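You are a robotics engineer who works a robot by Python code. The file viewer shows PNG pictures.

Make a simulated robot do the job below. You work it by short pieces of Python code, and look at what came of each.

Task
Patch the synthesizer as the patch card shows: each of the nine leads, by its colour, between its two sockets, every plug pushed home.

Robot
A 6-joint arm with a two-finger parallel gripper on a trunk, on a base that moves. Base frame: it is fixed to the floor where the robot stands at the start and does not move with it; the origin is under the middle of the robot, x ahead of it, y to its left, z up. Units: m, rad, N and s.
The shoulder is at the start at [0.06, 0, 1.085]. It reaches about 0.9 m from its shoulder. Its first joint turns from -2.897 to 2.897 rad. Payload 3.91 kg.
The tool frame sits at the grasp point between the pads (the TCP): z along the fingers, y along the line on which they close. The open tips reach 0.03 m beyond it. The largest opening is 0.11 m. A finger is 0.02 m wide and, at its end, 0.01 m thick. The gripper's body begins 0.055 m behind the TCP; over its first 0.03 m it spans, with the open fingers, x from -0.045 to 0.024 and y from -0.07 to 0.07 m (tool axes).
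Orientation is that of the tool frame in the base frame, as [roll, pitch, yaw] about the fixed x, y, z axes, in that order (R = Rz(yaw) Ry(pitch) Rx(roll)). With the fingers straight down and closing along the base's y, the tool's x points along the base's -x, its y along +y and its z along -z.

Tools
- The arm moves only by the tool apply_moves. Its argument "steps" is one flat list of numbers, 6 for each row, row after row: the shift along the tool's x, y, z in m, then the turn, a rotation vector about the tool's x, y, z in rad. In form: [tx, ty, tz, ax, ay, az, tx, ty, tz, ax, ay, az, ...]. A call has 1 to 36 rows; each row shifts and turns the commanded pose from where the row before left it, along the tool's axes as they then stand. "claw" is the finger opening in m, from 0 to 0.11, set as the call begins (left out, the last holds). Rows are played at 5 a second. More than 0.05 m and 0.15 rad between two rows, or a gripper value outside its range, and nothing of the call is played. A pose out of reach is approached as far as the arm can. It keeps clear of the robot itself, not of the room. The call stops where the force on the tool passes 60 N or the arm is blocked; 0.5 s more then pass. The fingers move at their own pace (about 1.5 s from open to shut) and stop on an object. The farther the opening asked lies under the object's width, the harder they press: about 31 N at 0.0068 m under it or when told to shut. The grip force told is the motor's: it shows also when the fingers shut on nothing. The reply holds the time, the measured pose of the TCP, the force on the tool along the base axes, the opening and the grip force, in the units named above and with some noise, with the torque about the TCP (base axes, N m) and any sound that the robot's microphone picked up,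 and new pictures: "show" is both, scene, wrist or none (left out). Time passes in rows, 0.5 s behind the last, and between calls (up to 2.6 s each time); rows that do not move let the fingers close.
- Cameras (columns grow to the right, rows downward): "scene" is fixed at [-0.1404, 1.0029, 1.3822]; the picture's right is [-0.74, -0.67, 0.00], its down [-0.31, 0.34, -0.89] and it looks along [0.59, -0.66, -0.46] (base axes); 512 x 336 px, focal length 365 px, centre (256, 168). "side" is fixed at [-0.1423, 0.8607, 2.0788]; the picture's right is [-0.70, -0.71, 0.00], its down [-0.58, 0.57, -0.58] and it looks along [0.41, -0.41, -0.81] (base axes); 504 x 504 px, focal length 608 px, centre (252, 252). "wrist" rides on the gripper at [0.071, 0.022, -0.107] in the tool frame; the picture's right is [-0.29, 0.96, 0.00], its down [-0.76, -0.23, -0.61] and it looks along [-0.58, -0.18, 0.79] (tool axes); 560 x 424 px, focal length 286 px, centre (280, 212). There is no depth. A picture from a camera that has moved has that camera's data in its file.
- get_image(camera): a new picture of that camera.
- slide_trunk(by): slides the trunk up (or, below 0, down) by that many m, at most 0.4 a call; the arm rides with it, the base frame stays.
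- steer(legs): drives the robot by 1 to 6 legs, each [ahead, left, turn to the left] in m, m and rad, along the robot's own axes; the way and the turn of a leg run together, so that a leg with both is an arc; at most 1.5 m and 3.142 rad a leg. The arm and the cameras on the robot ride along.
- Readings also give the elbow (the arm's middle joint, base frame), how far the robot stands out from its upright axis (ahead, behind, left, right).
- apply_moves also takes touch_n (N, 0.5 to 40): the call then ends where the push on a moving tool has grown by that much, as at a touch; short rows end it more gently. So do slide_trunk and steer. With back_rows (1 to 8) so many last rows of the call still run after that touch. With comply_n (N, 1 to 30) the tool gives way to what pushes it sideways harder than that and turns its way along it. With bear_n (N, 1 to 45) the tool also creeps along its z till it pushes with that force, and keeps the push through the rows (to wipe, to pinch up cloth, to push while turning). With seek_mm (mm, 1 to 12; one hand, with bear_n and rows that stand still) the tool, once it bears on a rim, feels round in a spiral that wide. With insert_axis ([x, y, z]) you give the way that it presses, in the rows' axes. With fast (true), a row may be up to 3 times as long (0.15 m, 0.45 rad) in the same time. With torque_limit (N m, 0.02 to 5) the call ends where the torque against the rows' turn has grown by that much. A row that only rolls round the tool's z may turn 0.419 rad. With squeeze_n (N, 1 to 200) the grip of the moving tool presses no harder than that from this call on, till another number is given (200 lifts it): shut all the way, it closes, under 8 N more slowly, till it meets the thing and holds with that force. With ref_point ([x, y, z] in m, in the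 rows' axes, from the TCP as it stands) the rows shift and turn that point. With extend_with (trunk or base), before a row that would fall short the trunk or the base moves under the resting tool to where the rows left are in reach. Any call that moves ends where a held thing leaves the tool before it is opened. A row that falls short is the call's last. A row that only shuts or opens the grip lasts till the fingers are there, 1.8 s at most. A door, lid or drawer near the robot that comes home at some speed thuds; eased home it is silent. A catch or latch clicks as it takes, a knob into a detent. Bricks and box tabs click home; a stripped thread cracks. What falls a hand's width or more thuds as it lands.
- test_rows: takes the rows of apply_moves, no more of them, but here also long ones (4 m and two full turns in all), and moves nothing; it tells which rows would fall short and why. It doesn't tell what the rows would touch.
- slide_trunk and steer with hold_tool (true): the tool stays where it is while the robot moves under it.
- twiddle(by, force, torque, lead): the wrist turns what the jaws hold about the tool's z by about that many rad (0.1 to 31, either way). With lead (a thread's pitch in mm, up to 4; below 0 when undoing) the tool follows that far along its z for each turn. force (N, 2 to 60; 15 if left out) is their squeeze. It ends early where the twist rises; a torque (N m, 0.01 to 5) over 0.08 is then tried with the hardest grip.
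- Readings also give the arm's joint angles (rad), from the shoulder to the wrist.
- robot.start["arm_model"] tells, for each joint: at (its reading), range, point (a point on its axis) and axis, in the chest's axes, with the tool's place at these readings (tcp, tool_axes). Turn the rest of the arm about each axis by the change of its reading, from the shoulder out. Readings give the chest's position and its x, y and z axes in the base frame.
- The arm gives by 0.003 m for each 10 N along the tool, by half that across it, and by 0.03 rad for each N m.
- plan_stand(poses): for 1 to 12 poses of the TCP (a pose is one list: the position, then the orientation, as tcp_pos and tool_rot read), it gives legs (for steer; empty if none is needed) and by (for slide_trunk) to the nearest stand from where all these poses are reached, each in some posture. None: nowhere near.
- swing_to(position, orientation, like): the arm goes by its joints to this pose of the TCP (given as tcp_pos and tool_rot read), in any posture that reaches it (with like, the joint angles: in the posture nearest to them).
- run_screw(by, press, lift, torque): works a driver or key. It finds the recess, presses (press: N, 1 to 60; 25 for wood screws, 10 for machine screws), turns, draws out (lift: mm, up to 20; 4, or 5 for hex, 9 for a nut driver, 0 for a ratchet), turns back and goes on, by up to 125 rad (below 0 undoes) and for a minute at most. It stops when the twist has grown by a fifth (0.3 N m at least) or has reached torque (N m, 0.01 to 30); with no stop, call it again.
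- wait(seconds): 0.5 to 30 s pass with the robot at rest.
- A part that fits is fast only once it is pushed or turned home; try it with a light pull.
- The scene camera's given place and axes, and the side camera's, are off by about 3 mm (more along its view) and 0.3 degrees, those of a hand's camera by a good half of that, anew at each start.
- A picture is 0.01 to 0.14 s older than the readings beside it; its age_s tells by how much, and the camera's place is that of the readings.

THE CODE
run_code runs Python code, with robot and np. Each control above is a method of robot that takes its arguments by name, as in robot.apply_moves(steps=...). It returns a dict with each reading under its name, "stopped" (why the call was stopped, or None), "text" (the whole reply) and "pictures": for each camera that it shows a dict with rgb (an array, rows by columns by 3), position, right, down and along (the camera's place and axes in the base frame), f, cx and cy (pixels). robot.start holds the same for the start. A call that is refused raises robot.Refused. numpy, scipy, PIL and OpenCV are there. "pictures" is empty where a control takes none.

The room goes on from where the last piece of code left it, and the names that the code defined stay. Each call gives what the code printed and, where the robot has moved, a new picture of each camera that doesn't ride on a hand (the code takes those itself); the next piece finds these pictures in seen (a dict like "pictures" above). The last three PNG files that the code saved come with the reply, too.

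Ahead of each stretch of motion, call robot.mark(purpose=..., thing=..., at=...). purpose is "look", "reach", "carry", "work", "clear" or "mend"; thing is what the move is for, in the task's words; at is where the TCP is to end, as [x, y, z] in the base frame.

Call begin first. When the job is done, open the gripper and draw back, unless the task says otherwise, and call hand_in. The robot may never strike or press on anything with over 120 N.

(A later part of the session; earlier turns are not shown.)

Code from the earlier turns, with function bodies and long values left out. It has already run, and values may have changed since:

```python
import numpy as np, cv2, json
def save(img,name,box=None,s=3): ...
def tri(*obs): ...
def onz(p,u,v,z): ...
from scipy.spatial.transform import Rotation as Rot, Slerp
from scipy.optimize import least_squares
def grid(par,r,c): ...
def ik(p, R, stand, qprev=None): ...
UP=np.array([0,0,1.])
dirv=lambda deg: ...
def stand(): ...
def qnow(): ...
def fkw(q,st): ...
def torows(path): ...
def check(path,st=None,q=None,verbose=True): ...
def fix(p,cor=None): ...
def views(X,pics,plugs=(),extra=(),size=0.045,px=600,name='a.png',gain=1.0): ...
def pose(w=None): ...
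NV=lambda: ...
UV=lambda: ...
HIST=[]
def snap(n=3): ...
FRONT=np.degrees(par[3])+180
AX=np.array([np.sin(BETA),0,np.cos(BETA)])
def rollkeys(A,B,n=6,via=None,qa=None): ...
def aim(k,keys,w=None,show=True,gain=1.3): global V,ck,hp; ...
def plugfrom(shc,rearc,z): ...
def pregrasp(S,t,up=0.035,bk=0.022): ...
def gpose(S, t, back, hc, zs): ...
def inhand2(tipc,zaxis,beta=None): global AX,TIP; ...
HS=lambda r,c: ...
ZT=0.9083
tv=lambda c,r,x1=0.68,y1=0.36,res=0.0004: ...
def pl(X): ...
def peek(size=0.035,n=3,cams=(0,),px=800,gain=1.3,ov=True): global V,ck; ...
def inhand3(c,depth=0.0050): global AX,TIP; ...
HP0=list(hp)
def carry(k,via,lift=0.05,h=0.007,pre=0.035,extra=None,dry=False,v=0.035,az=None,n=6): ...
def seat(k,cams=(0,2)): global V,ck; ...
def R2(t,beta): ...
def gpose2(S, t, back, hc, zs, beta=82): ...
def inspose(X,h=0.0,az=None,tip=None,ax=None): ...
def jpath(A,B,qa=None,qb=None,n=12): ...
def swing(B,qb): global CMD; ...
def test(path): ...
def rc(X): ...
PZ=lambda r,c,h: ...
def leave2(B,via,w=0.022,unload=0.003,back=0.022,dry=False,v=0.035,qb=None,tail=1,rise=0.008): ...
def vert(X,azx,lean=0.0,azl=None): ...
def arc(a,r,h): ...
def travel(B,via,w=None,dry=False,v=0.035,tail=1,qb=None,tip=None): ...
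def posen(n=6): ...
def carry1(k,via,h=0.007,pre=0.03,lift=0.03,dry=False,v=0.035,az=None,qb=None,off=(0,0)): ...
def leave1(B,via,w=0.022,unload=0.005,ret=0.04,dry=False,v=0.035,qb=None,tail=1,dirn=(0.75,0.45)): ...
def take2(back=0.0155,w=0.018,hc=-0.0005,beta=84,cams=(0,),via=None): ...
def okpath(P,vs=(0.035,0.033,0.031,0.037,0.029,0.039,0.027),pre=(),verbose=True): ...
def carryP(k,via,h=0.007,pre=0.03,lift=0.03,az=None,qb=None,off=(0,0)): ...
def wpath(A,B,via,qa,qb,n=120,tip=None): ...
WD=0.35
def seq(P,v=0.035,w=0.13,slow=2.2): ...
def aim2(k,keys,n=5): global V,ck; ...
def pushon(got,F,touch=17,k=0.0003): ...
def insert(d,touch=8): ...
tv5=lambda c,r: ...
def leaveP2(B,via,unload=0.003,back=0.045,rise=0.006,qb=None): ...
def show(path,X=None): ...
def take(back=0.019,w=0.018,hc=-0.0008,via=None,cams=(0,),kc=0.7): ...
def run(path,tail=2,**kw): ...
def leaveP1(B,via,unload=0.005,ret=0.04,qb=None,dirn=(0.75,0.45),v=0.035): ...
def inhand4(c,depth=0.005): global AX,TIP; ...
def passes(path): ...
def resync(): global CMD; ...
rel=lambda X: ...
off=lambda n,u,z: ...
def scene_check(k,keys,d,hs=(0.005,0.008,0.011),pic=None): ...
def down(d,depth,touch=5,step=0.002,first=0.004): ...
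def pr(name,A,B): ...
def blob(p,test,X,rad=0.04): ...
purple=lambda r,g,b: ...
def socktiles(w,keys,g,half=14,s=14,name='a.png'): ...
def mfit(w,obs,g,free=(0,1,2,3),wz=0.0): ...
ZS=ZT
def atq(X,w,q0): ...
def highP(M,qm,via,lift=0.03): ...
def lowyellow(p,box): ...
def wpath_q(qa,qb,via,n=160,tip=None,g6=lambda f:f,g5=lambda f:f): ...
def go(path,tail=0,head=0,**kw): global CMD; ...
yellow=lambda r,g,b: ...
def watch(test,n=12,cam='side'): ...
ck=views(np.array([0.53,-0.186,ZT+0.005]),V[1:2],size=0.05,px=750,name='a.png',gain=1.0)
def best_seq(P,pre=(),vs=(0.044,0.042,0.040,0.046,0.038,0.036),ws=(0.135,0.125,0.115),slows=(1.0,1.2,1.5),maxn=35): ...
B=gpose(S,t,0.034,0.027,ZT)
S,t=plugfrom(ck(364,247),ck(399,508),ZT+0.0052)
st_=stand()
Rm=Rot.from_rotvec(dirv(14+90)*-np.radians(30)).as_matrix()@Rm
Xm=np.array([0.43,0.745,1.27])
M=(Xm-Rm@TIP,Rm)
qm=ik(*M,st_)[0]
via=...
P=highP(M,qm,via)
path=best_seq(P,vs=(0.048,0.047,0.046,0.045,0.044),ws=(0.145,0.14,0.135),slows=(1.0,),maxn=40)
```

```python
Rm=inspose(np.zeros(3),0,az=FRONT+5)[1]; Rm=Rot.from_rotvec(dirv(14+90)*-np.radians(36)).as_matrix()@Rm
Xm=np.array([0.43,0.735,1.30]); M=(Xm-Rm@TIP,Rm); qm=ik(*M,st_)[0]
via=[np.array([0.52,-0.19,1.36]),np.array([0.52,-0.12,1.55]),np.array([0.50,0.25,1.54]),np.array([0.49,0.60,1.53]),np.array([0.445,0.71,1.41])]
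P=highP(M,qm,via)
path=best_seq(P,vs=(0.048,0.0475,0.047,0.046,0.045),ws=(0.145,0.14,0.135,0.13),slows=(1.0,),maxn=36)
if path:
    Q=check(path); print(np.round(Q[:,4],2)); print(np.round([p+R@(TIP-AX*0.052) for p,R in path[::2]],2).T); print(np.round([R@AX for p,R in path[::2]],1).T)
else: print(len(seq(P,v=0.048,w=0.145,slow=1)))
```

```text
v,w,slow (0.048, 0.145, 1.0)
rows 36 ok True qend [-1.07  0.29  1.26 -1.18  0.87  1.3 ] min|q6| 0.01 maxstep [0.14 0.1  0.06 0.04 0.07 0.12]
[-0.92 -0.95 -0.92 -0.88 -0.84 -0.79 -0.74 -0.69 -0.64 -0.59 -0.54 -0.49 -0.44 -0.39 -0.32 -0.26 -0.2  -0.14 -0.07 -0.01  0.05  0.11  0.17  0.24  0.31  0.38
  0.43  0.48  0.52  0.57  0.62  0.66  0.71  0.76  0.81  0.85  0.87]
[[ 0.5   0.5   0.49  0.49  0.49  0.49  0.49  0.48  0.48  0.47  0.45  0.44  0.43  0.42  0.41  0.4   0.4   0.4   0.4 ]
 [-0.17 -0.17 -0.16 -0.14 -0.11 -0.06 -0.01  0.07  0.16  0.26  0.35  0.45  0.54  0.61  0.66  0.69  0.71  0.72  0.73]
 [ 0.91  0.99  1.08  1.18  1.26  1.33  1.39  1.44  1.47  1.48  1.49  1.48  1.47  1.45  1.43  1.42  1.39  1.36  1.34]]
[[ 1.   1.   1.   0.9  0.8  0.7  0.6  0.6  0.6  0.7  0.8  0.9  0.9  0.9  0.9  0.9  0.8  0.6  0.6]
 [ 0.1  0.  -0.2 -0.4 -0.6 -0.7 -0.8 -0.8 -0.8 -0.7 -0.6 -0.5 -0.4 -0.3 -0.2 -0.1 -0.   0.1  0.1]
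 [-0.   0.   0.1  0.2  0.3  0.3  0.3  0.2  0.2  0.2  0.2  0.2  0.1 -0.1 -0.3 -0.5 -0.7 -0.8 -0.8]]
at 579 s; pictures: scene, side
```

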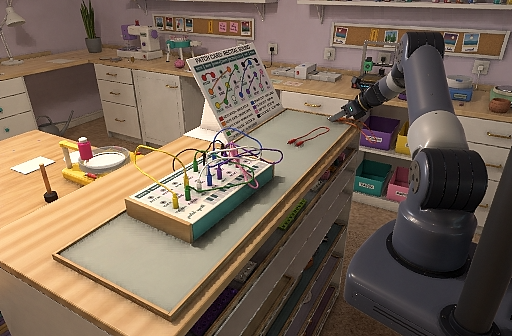

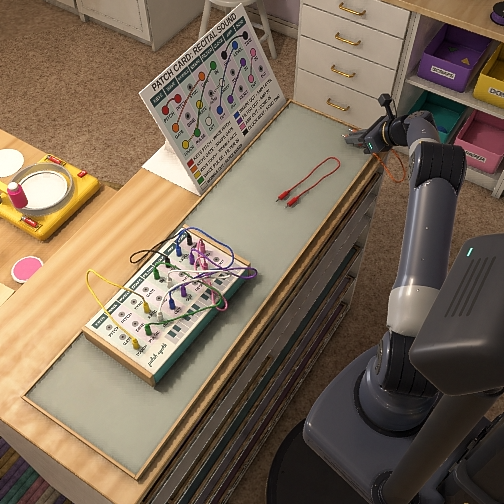

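```python
def wpath(A,B,via,qa,qb,n=120,tip=None):
    tip=TIP if tip is None else tip; st=stand(); a=A[0]+A[1]@tip; b=B[0]+B[1]@tip; out=[]; q=qa.copy()
    pts=[a]+[np.array(v,float) for v in via]+[b]; fs=np.linspace(0,1,n+1); g5=fs.copy(); g6=fs.copy()
    cum=lambda r:(lambda c:c/c[-1])(np.concatenate([[0],np.cumsum(0.5*(r[1:]+r[:-1]))]))
    if qa[4]*qb[4]<0:
        f0=qa[4]/(qa[4]-qb[4]); fc=f0+FSHIFT
        for it in range(6):
            g6=cum(1+BOOST*np.exp(-((fs-fc)/0.05)**2)+(fs-0.5)*FSHIFT*8); fc=np.interp(f0,g6,fs)
        g5=cum(1-np.exp(-((g6-f0)*abs(qa[4]-qb[4])/WD)**4))
    for f,f5,f6 in zip(fs,g5,g6):
        Pz=list(pts)
        while len(Pz)>1: Pz=[(1-f)*u+f*v for u,v in zip(Pz[:-1],Pz[1:])]
        w=qa[3:]+(qb[3:]-qa[3:])*np.array([f5,f6,f5])
        def res(x):
            p,R=fkw(np.concatenate([x,w]),st); return p+R@tip-Pz[0]
        q=np.concatenate([least_squares(res,q[:3]).x,w]); out.append(fkw(q,st))
    out[0]=A; out[-1]=B
    return out
BOOST=0.7; best=None
for FSHIFT in (0,0.006,-0.006,0.012,-0.012):
    P=highP(M,qm,via); pa=seq(P,v=0.0485,w=0.145,slow=1.0); Q=check(pa,verbose=False); m=np.abs(Q[:,4]).min(); print(FSHIFT,len(pa),round(m,3),np.round(np.abs(torows(pa)).max(0),3))
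    if len(pa)<=37 and (best is None or m>best[0]) and passes(pa): best=(m,pa)
FSHIFT=0
if best and best[0]>0.03:
    path=best[1]
    robot.mark(purpose='carry',thing='orange lead, across to the left of the synthesizer',at=[float(x) for x in path[-1][0]])
    r=run(path,tail=0)
    for i in range(5): V=snap(1)
    save(V[2]['rgb'],'s.png',None,2); save(V[1]['rgb'],'t.png',None,2)
```

```text
0 37 0.032 [0.047 0.036 0.032 0.052 0.081 0.137]
0.006 37 0.04 [0.047 0.036 0.032 0.051 0.08  0.137]
-0.006 37 0.01 [0.047 0.036 0.032 0.053 0.081 0.137]
0.012 37 0.018 [0.047 0.036 0.032 0.051 0.08  0.137]
-0.012 37 0.012 [0.047 0.036 0.032 0.053 0.081 0.137]
rows 36 ok True qend [-1.07  0.29  1.26 -1.18  0.87  1.3 ] min|q6| 0.04 maxstep [0.15 0.1  0.06 0.04 0.09 0.12]
t 583.7 tcp [0.4482, 0.2998, 1.4899] F [-0.1, 0.0, -0.3] M [0.0, -0.02, 0.01] w 0.0107 ff 30.4 q [0.045, -0.15, 0.0, 1.506, -1.785, -0.016, 0.134] stop None
  >> ["out of reach, approached as far as the arm can: row 20 (row 20: the arm can't take that pose from this posture; short by 0.032 m and 0.035 rad)", "joints allow a turn about the tool's z of: [3.84, -4.189]"]
  err mm [  61.5 -426.3  162.9] rot [-1.61  -0.553 -0.149]
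at 588 s; pictures: scene, side, s.png, t.png
```

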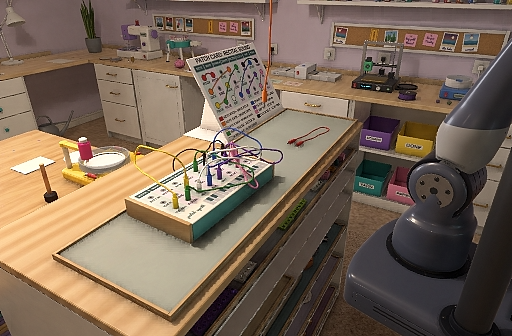

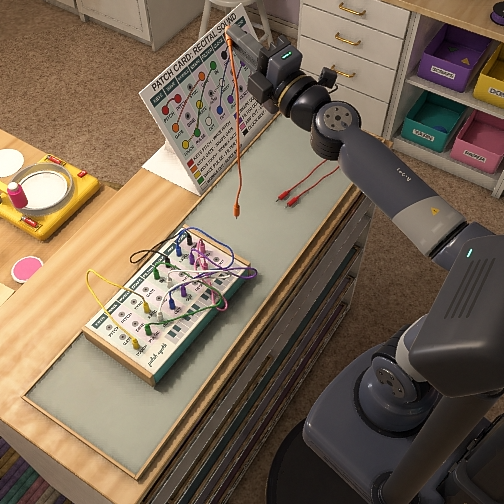

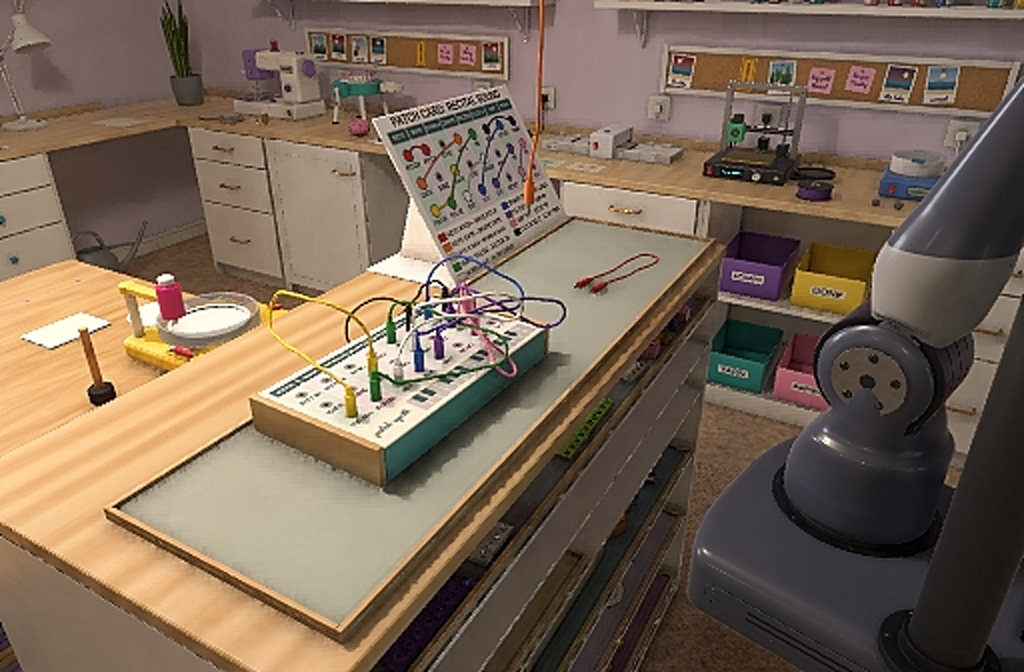

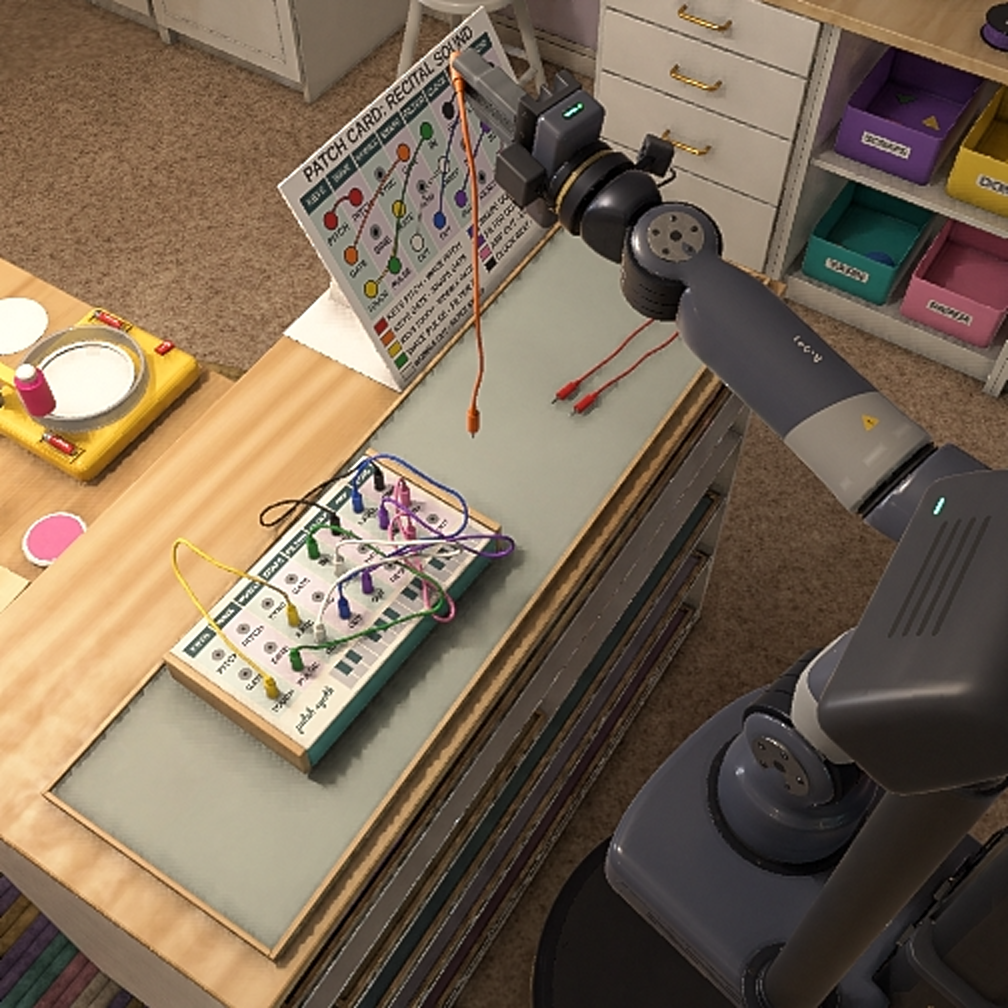

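```python
print(tri((fix(V[2]),264,107),(fix(V[1]),236.5,218)))
qa=qnow(); CMD=fkw(qa,stand()); print(qa,np.round(CMD[0]-pose()[0],4))
k=(0,3); az=FRONT-82; pre=0.07
E=inspose(grid(HP0,*k),0.008,az=az); B1=(E[0]+UP*pre,E[1]); qb=ik(*B1,stand())[0]
Xm=np.array([0.43,0.725,1.29]); M=(Xm-Rm@TIP,Rm); qm=ik(*M,stand())[0]
P1=wpath_q(qa,qm,[np.array([0.49,0.42,1.50]),np.array([0.47,0.66,1.47]),np.array([0.43,0.74,1.39])],g6=lambda f:1-(1-f)**2.2,g5=lambda f:f**1.3)
P2=wpath_q(qm,qb,[np.array([0.435,0.715,1.19]),np.array([0.47,0.62,1.12]),PZ(0,2.9,0.14)],g5=lambda f:f**1.3,g6=lambda f:f**1.2)+[(B1[0]+(E[0]-B1[0])*f,E[1]) for f in np.linspace(0,1,12)[1:]]
P=P1+P2[1:]
path=seq(P,v=0.036,w=0.13,slow=1.0); path[0]=CMD; print(len(path))
Q=check(path); print(np.round(Q[:6],2).T); print(np.round([p+R@TIP for p,R in path[::2]],2).T); print(np.round([R@AX for p,R in path[::2]],1).T); print([int(np.degrees(np.arctan2(R[1,2],R[0,2]))) for p,R in path[::2]]); test(path)
```

```text
(array([0.4344, 0.3377, 1.1041]), [0.0004, 0.0004])
[ 0.045 -0.15   1.506 -1.785 -0.016  0.134] [ 0.0013 -0.0003  0.0003]
34
rows 33 ok True qend [-0.64  0.95  0.87 -0.62  1.58  2.  ] min|q6| 0.02 maxstep [0.12 0.07 0.08 0.05 0.1  0.1 ]
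[[ 0.04 -0.02 -0.14 -0.26 -0.37 -0.48]
 [-0.15 -0.15 -0.15 -0.15 -0.13 -0.11]
 [ 1.51  1.51  1.52  1.52  1.52  1.5 ]
 [-1.78 -1.78 -1.76 -1.74 -1.71 -1.69]
 [-0.02  0.04  0.15  0.24  0.32  0.39]
 [ 0.13  0.15  0.19  0.23  0.28  0.34]]
[[0.5  0.49 0.49 0.48 0.47 0.46 0.45 0.44 0.43 0.43 0.45 0.47 0.48 0.5  0.51 0.52 0.52]
 [0.28 0.34 0.41 0.48 0.55 0.62 0.68 0.72 0.73 0.71 0.68 0.64 0.6  0.57 0.54 0.53 0.53]
 [1.5  1.5  1.49 1.48 1.46 1.44 1.4  1.36 1.31 1.24 1.19 1.15 1.12 1.09 1.07 1.04 0.97]]
[[ 0.7  0.8  0.8  0.9  0.9  0.9  0.8  0.7  0.6  0.5  0.4  0.3  0.2  0.1  0.1  0.   0. ]
 [-0.6 -0.6 -0.6 -0.5 -0.4 -0.3 -0.1 -0.   0.1  0.1 -0.  -0.1 -0.1 -0.1 -0.  -0.  -0. ]
 [ 0.2  0.2  0.1 -0.1 -0.2 -0.4 -0.5 -0.7 -0.8 -0.9 -0.9 -1.  -1.  -1.  -1.  -1.  -1. ]]
[-1, 0, 3, 6, 9, 11, 13, 14, 14, 9, -2, -15, -28, -41, -55, -71, -72]
every row is in reach
at 588 s; pictures: scene, side
```

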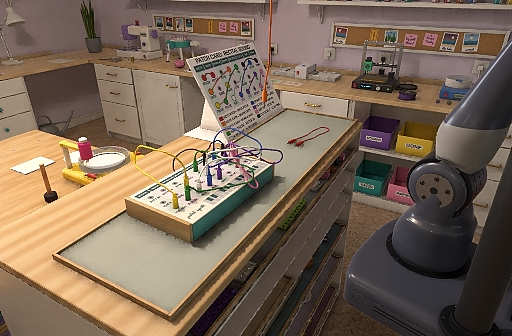

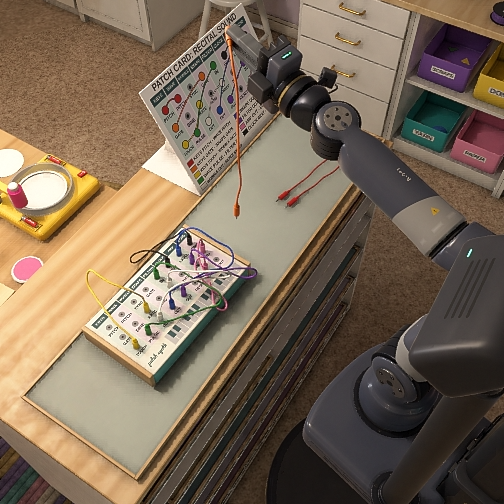

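```python
path=seq(P1,v=0.038,w=0.13,slow=1.0); path[0]=CMD; Q=check(path); print(np.round(Q[:4],2).T)
robot.mark(purpose='carry',thing='orange lead, across to the left of the synthesizer',at=[float(x) for x in path[-1][0]])
r=run(path,tail=0)
for i in range(5): V=snap(1)
save(V[2]['rgb'],'s.png',None,2); save(V[1]['rgb'],'t.png',None,2)
```

```text
rows 17 ok True qend [-1.06  0.27  1.32 -1.21  0.85  1.33] min|q6| 0.02 maxstep [0.13 0.05 0.04 0.05 0.11 0.1 ]
[[ 0.04 -0.02 -0.15 -0.28]
 [-0.15 -0.15 -0.15 -0.14]
 [ 1.51  1.51  1.52  1.52]
 [-1.78 -1.78 -1.76 -1.73]
 [-0.02  0.05  0.15  0.25]
 [ 0.13  0.15  0.19  0.24]]
rows 17 ok True qend [-1.06  0.27  1.32 -1.21  0.85  1.33] min|q6| 0.02 maxstep [0.13 0.05 0.04 0.05 0.11 0.1 ]
t 592.0 tcp [0.3892, 0.7141, 1.3133] F [-0.5, 0.0, -0.6] M [-0.03, -0.02, -0.03] w 0.0107 ff 31.0 q [-1.049, 0.274, 0.0, 1.316, -1.203, 0.834, 1.339] stop None
  >> ["joints allow a turn about the tool's z of: [1.571, -4.363]"]
  err mm [ 3.   0.6 -3.6] rot [ 0.005  0.008 -0.002]
at 595 s; pictures: scene, side, s.png, t.png
```

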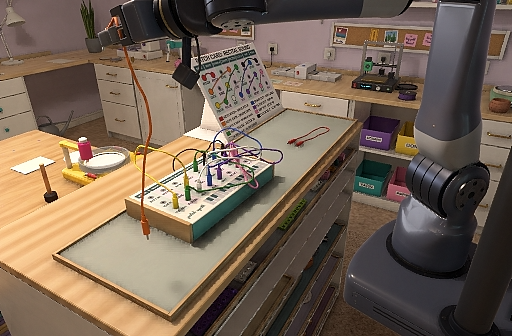

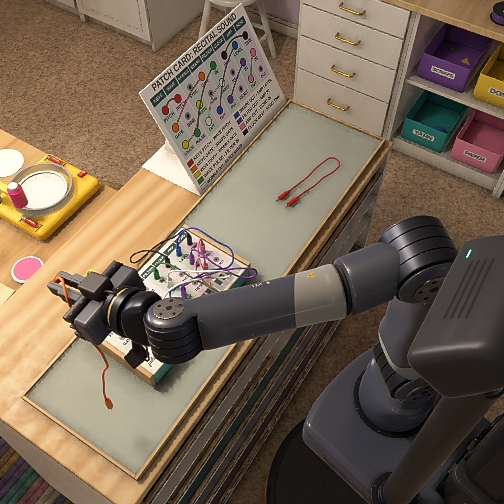

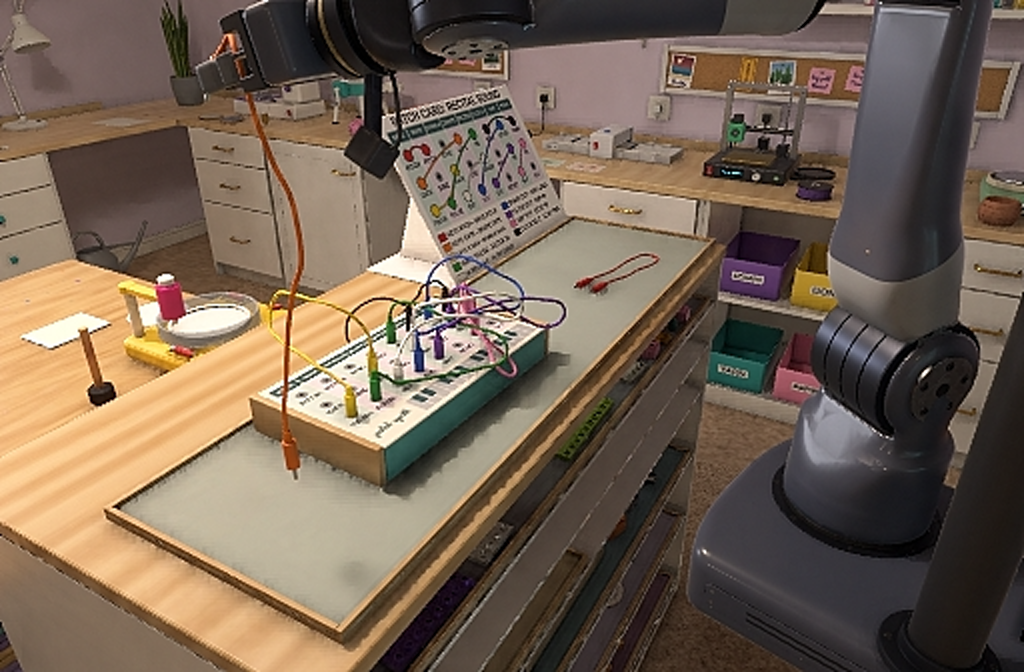

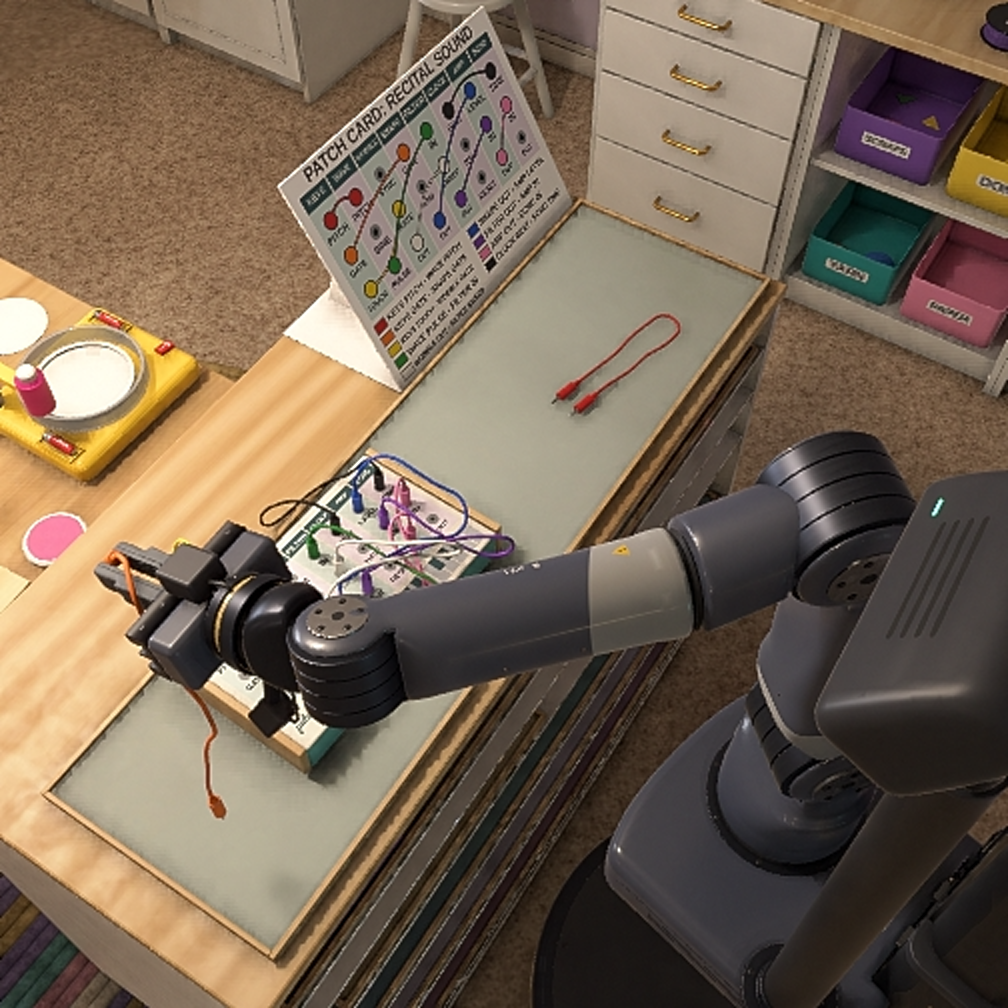

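```python
Xp,e=tri((fix(V[2]),148,239),(fix(V[1]),111.5,409)); p_,R_=pose(); print(Xp,e,p_+R_@TIP,Xp-(p_+R_@TIP))
vs=HIST[-6]; H=PZ(0,3,0)
cv=views(PZ(0,1.5,0.05),vs[1:],size=0.12,px=800,name='b.png',gain=1.0,extra=[([H+UP*z for z in np.arange(0,0.101,0.02)],(255,0,0)),([PZ(1,0,0),PZ(1,0,0.06)],(255,0,0)),([PZ(0,0,0),PZ(0,0,0.06)],(255,0,0)),([PZ(0,1,0),PZ(0,1,0.06)],(255,0,0))])
```

```text
[0.3416 0.7522 0.9834] [0.0003, 0.0003] [0.4328 0.7256 1.286 ] [-0.0912  0.0266 -0.3026]
at 595 s; pictures: b.png
```

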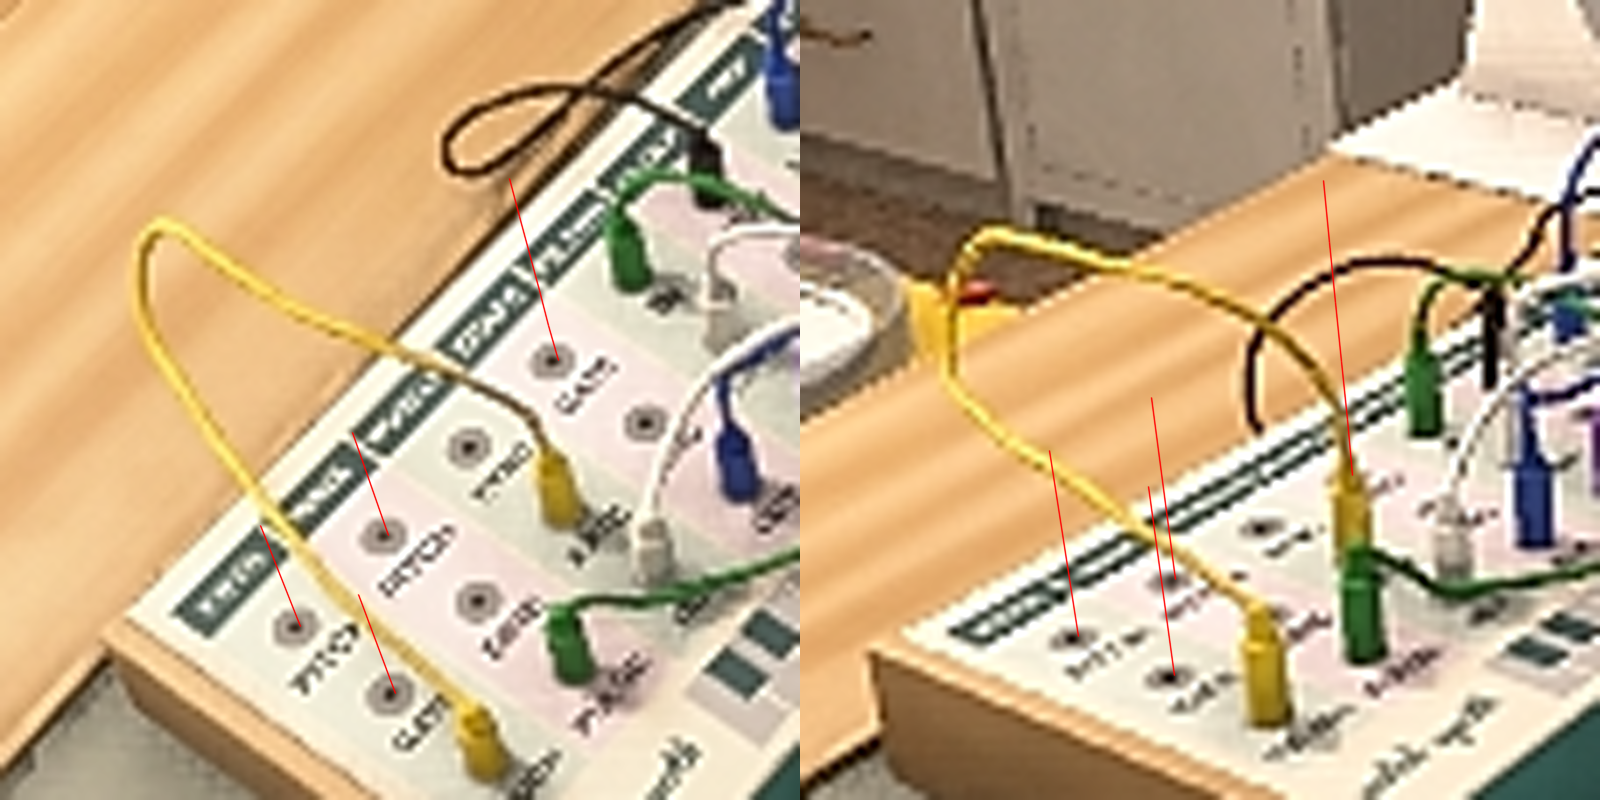

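```python
qa=ik(*CMD,stand(),qnow())
P2=wpath_q(qa,qb,[np.array([0.465,0.735,1.21]),np.array([0.485,0.63,1.12]),PZ(0,2.9,0.14)],g5=lambda f:f**1.3,g6=lambda f:f**1.2)+[(B1[0]+(E[0]-B1[0])*f,E[1]) for f in np.linspace(0,1,12)[1:]]
path=seq(P2,v=0.028); path[0]=CMD; show(path,TIP)
if passes(path):
    robot.mark(purpose='carry',thing='orange lead, first plug to SHAPE GATE',at=[float(x) for x in path[-1][0]])
    r=run(path)
    hp=list(HP0); V=snap(3); save(V[0]['rgb'],'w.png',None,2)
    d=aim(k,[(0,3),(0,2),(1,3),(0,1)],gain=1.0)
```

```text
rows 18 ok True qend [-0.64  0.95  0.87 -0.62  1.58  1.99] min|q6| 0.83 maxstep [0.04 0.06 0.07 0.05 0.07 0.05]
[[ 0.27  0.35  0.43  0.5   0.57  0.65  0.74  0.85  0.92  0.95]
 [-1.2  -1.17 -1.1  -1.01 -0.93 -0.84 -0.75 -0.66 -0.62 -0.62]
 [ 0.83  0.91  1.03  1.16  1.28  1.4   1.53  1.67  1.64  1.58]
 [ 1.34  1.37  1.44  1.52  1.6   1.69  1.77  1.87  1.95  1.99]]
[[1.5, -2.3, 335.1], [1.1, -2.2, 295.7], [0.7, -1.4, 246.6], [0.5, -0.3, 204.9], [0.3, 0.8, 171.1], [0.2, 1.8, 142.9], [0.1, 2.6, 116.6], [0.0, 3.0, 87.5], [0.0, 3.0, 39.3], [0.0, 3.0, 7.1]]
body low [307, 281, 251, 227, 210, 195, 181, 161, 116, 83]
every row is in reach
rows 18 ok True qend [-0.64  0.95  0.87 -0.62  1.58  1.99] min|q6| 0.83 maxstep [0.04 0.06 0.07 0.05 0.07 0.05]
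t 600.1 tcp [0.5165, 0.5537, 1.0042] F [0.4, 0.0, 0.1] M [-0.01, 0.02, -0.01] w 0.0107 ff 31.2 q [-0.635, 0.963, 0.0, 0.859, -0.613, 1.569, 1.99] stop None
  >> ['mean force: [-0.03, -0.09, -0.23]', "joints allow a turn about the tool's z of: [0.873, -4.887]"]
  err mm [ 4.5  1.2 -6.6] rot [0.007 0.004 0.002]
[((0, 3), 62, [-0.1, 0.0]), ((0, 2), 59, [0.0, -0.1]), ((1, 3), 56, [0.1, 0.1])]
[0.4828 0.5083 0.9529 0.1716 0.038  0.038 ]
hole-tip n,u,z [-4.38  0.24 -2.42] axis [-0.003  0.008]
at 601 s; pictures: scene, side, w.png, a.png
```

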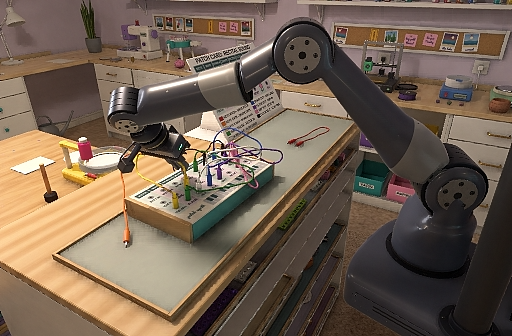

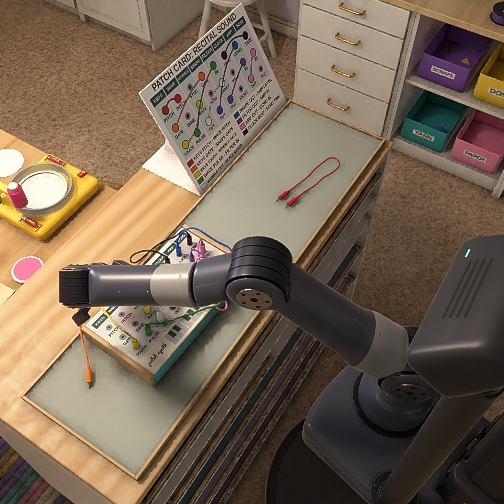

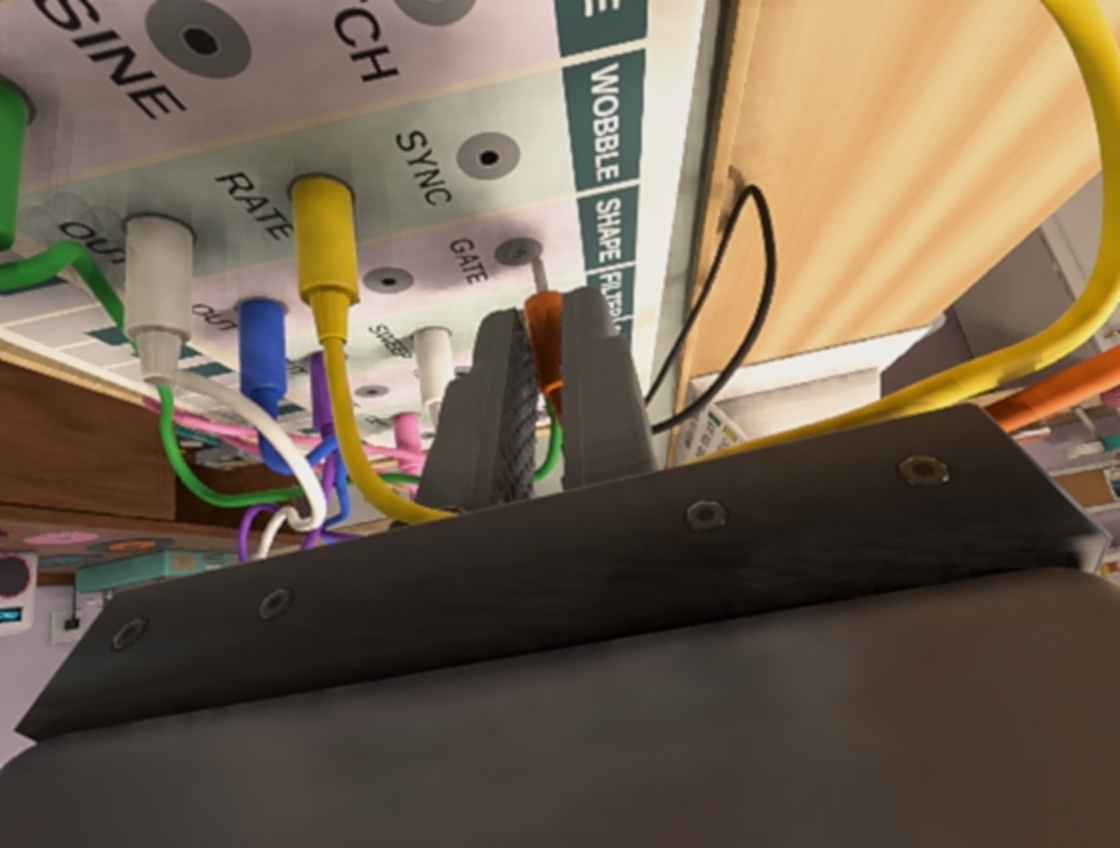

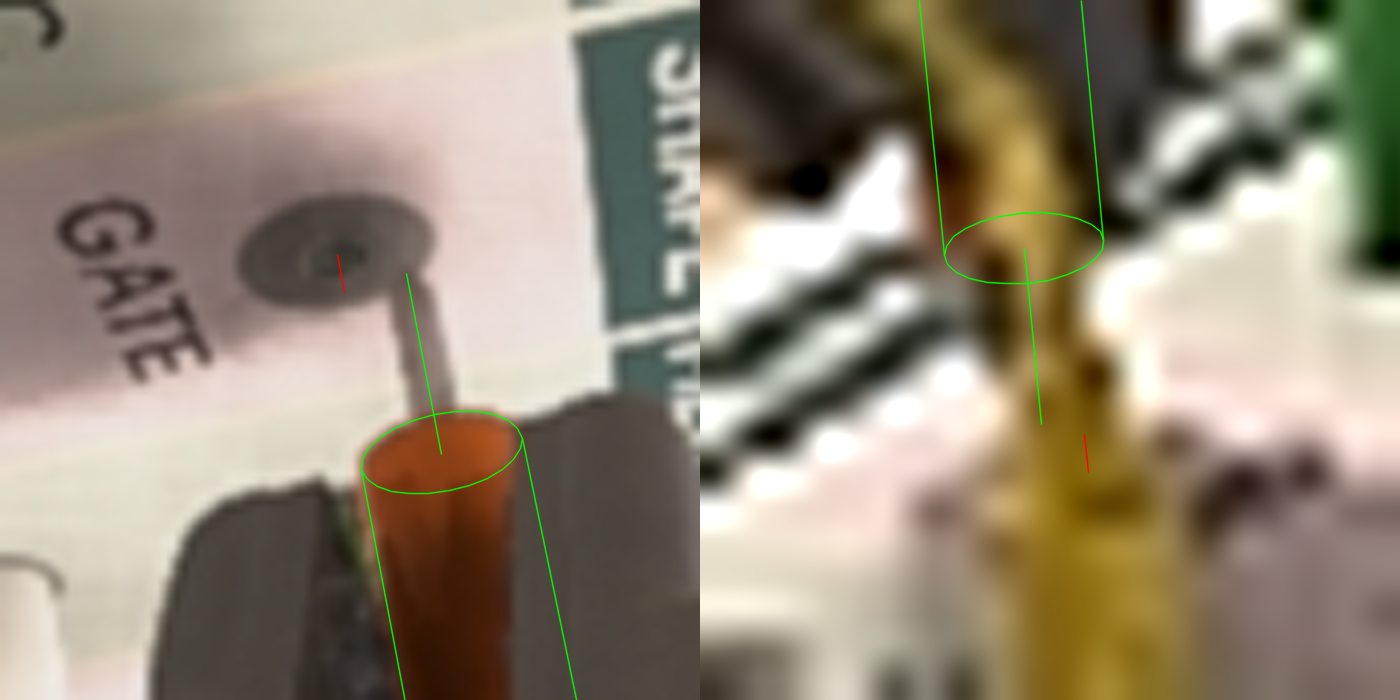

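```python
p0,R0=CMD; dl=NV()*-0.0045+UV()*0.0002+UP*0.0003
robot.mark(purpose='carry',thing='orange lead, first plug to SHAPE GATE',at=[float(x) for x in pose()[0]+dl])
r=go([CMD,(p0+dl*0.5,R0),(p0+dl,R0)],tail=0)
V=snap(3); d=aim(k,[(0,3),(0,2),(1,3)],gain=1.0)
```

```text
rows 2 ok True qend [-0.64  0.94  0.9  -0.62  1.57  2.01] min|q6| 1.57 maxstep [0.01 0.02 0.03 0.   0.   0.01]
t 601.7 tcp [0.5114, 0.5535, 1.0053] F [-0.9, 0.4, 0.1] M [0.05, 0.04, -0.06] w 0.0107 ff 31.2 q [-0.639, 0.951, 0.0, 0.885, -0.611, 1.56, 1.998] stop None
  >> ["joints allow a turn about the tool's z of: [0.873, -4.887]"]
  err mm [ 3.4  0.7 -5.4] rot [0.006 0.005 0.002]
[((0, 3), 55, [0.0, -0.1]), ((0, 2), 59, [0.0, 0.0]), ((1, 3), 51, [-0.0, 0.0])]
[0.4821 0.5079 0.9542 0.1722 0.038  0.038 ]
hole-tip n,u,z [ 0.69  0.19 -2.61] axis [-0.004  0.006]
at 602 s; pictures: scene, side, a.png
```

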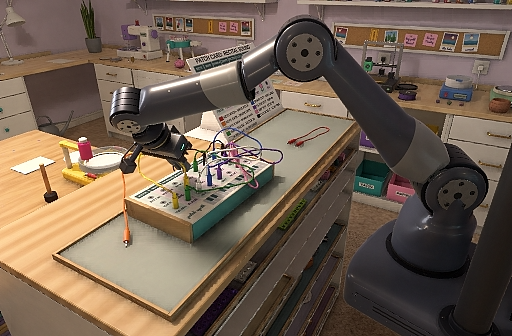

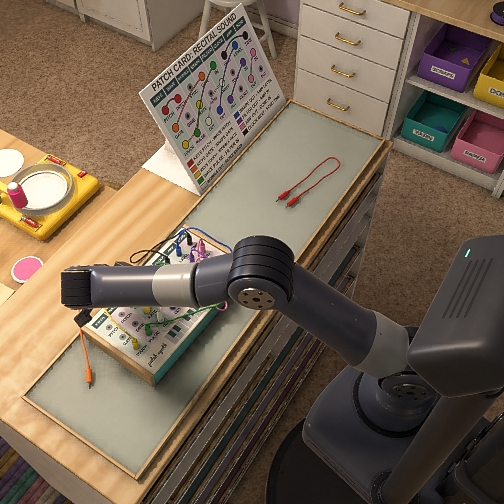

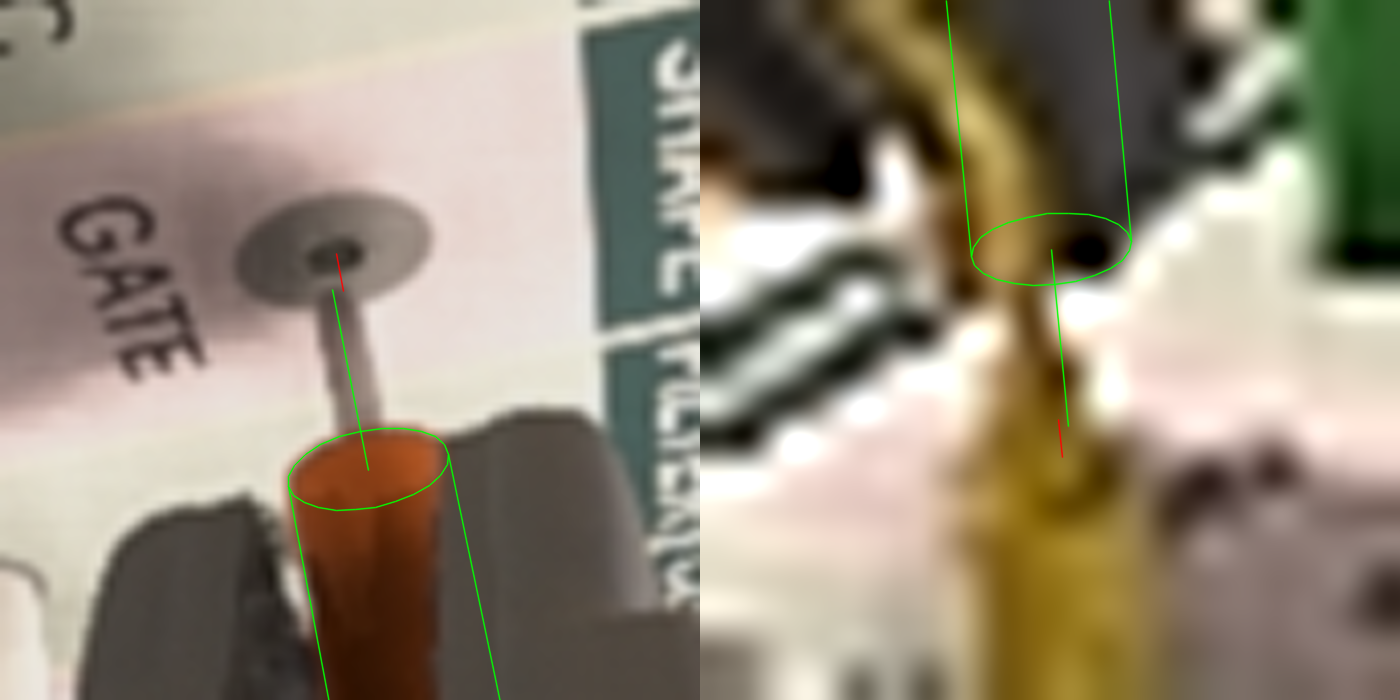

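```python
d=NV()*0.0004+UV()*0.0002+UP*-0.0027
robot.mark(purpose='work',thing='orange lead, push plug into SHAPE GATE',at=[float(x) for x in pose()[0]+d-UP*0.0135])
r,ok=insert(d); print(ok)
seat(k)
X0=onz(fix(V[1]),89,380,ZT+0.005); print(X0)
cb_=views(X0,V[1:],size=0.07,px=750,name='b.png',gain=1.0); save(V[2]['rgb'],'s.png',(60,80,260,280),5)
```

```text
rows 7 ok True qend [-0.64  0.95  0.91 -0.62  1.55  2.02] min|q6| 1.55 maxstep [0.01 0.01 0.01 0.01 0.01 0.01]
t 603.8 tcp [0.5114, 0.5529, 0.9966] F [2.9, -0.7, 3.1] M [-0.13, -0.16, -0.01] w 0.0107 ff 31.3 q [-0.641, 0.958, 0.0, 0.897, -0.618, 1.543, 2.016] stop None
  >> ["joints allow a turn about the tool's z of: [0.873, -4.887]"]
  err mm [ 4.   0.2 -3.4] rot [ 0.002 -0.002  0.002]
depth 6.0
rows 7 ok True qend [-0.64  0.97  0.92 -0.62  1.52  2.03] min|q6| 1.52 maxstep [0.   0.01 0.01 0.   0.   0.  ]
t 606.5 tcp [0.5124, 0.5524, 0.9864] F [3.8, -2.3, 15.7] M [-0.31, -0.1, 0.03] w 0.0107 ff 30.5 q [-0.642, 0.974, 0.0, 0.902, -0.623, 1.529, 2.03] stop None
  >> ["joints allow a turn about the tool's z of: [0.873, -4.887]", 'heard: snap']
  err mm [2.2 1.6 1.8] rot [-0.003 -0.007  0.004]
depth 14.8
True
[0.454  0.7408 0.9133]
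at 607 s; pictures: scene, side, a.png, b.png, s.png
```

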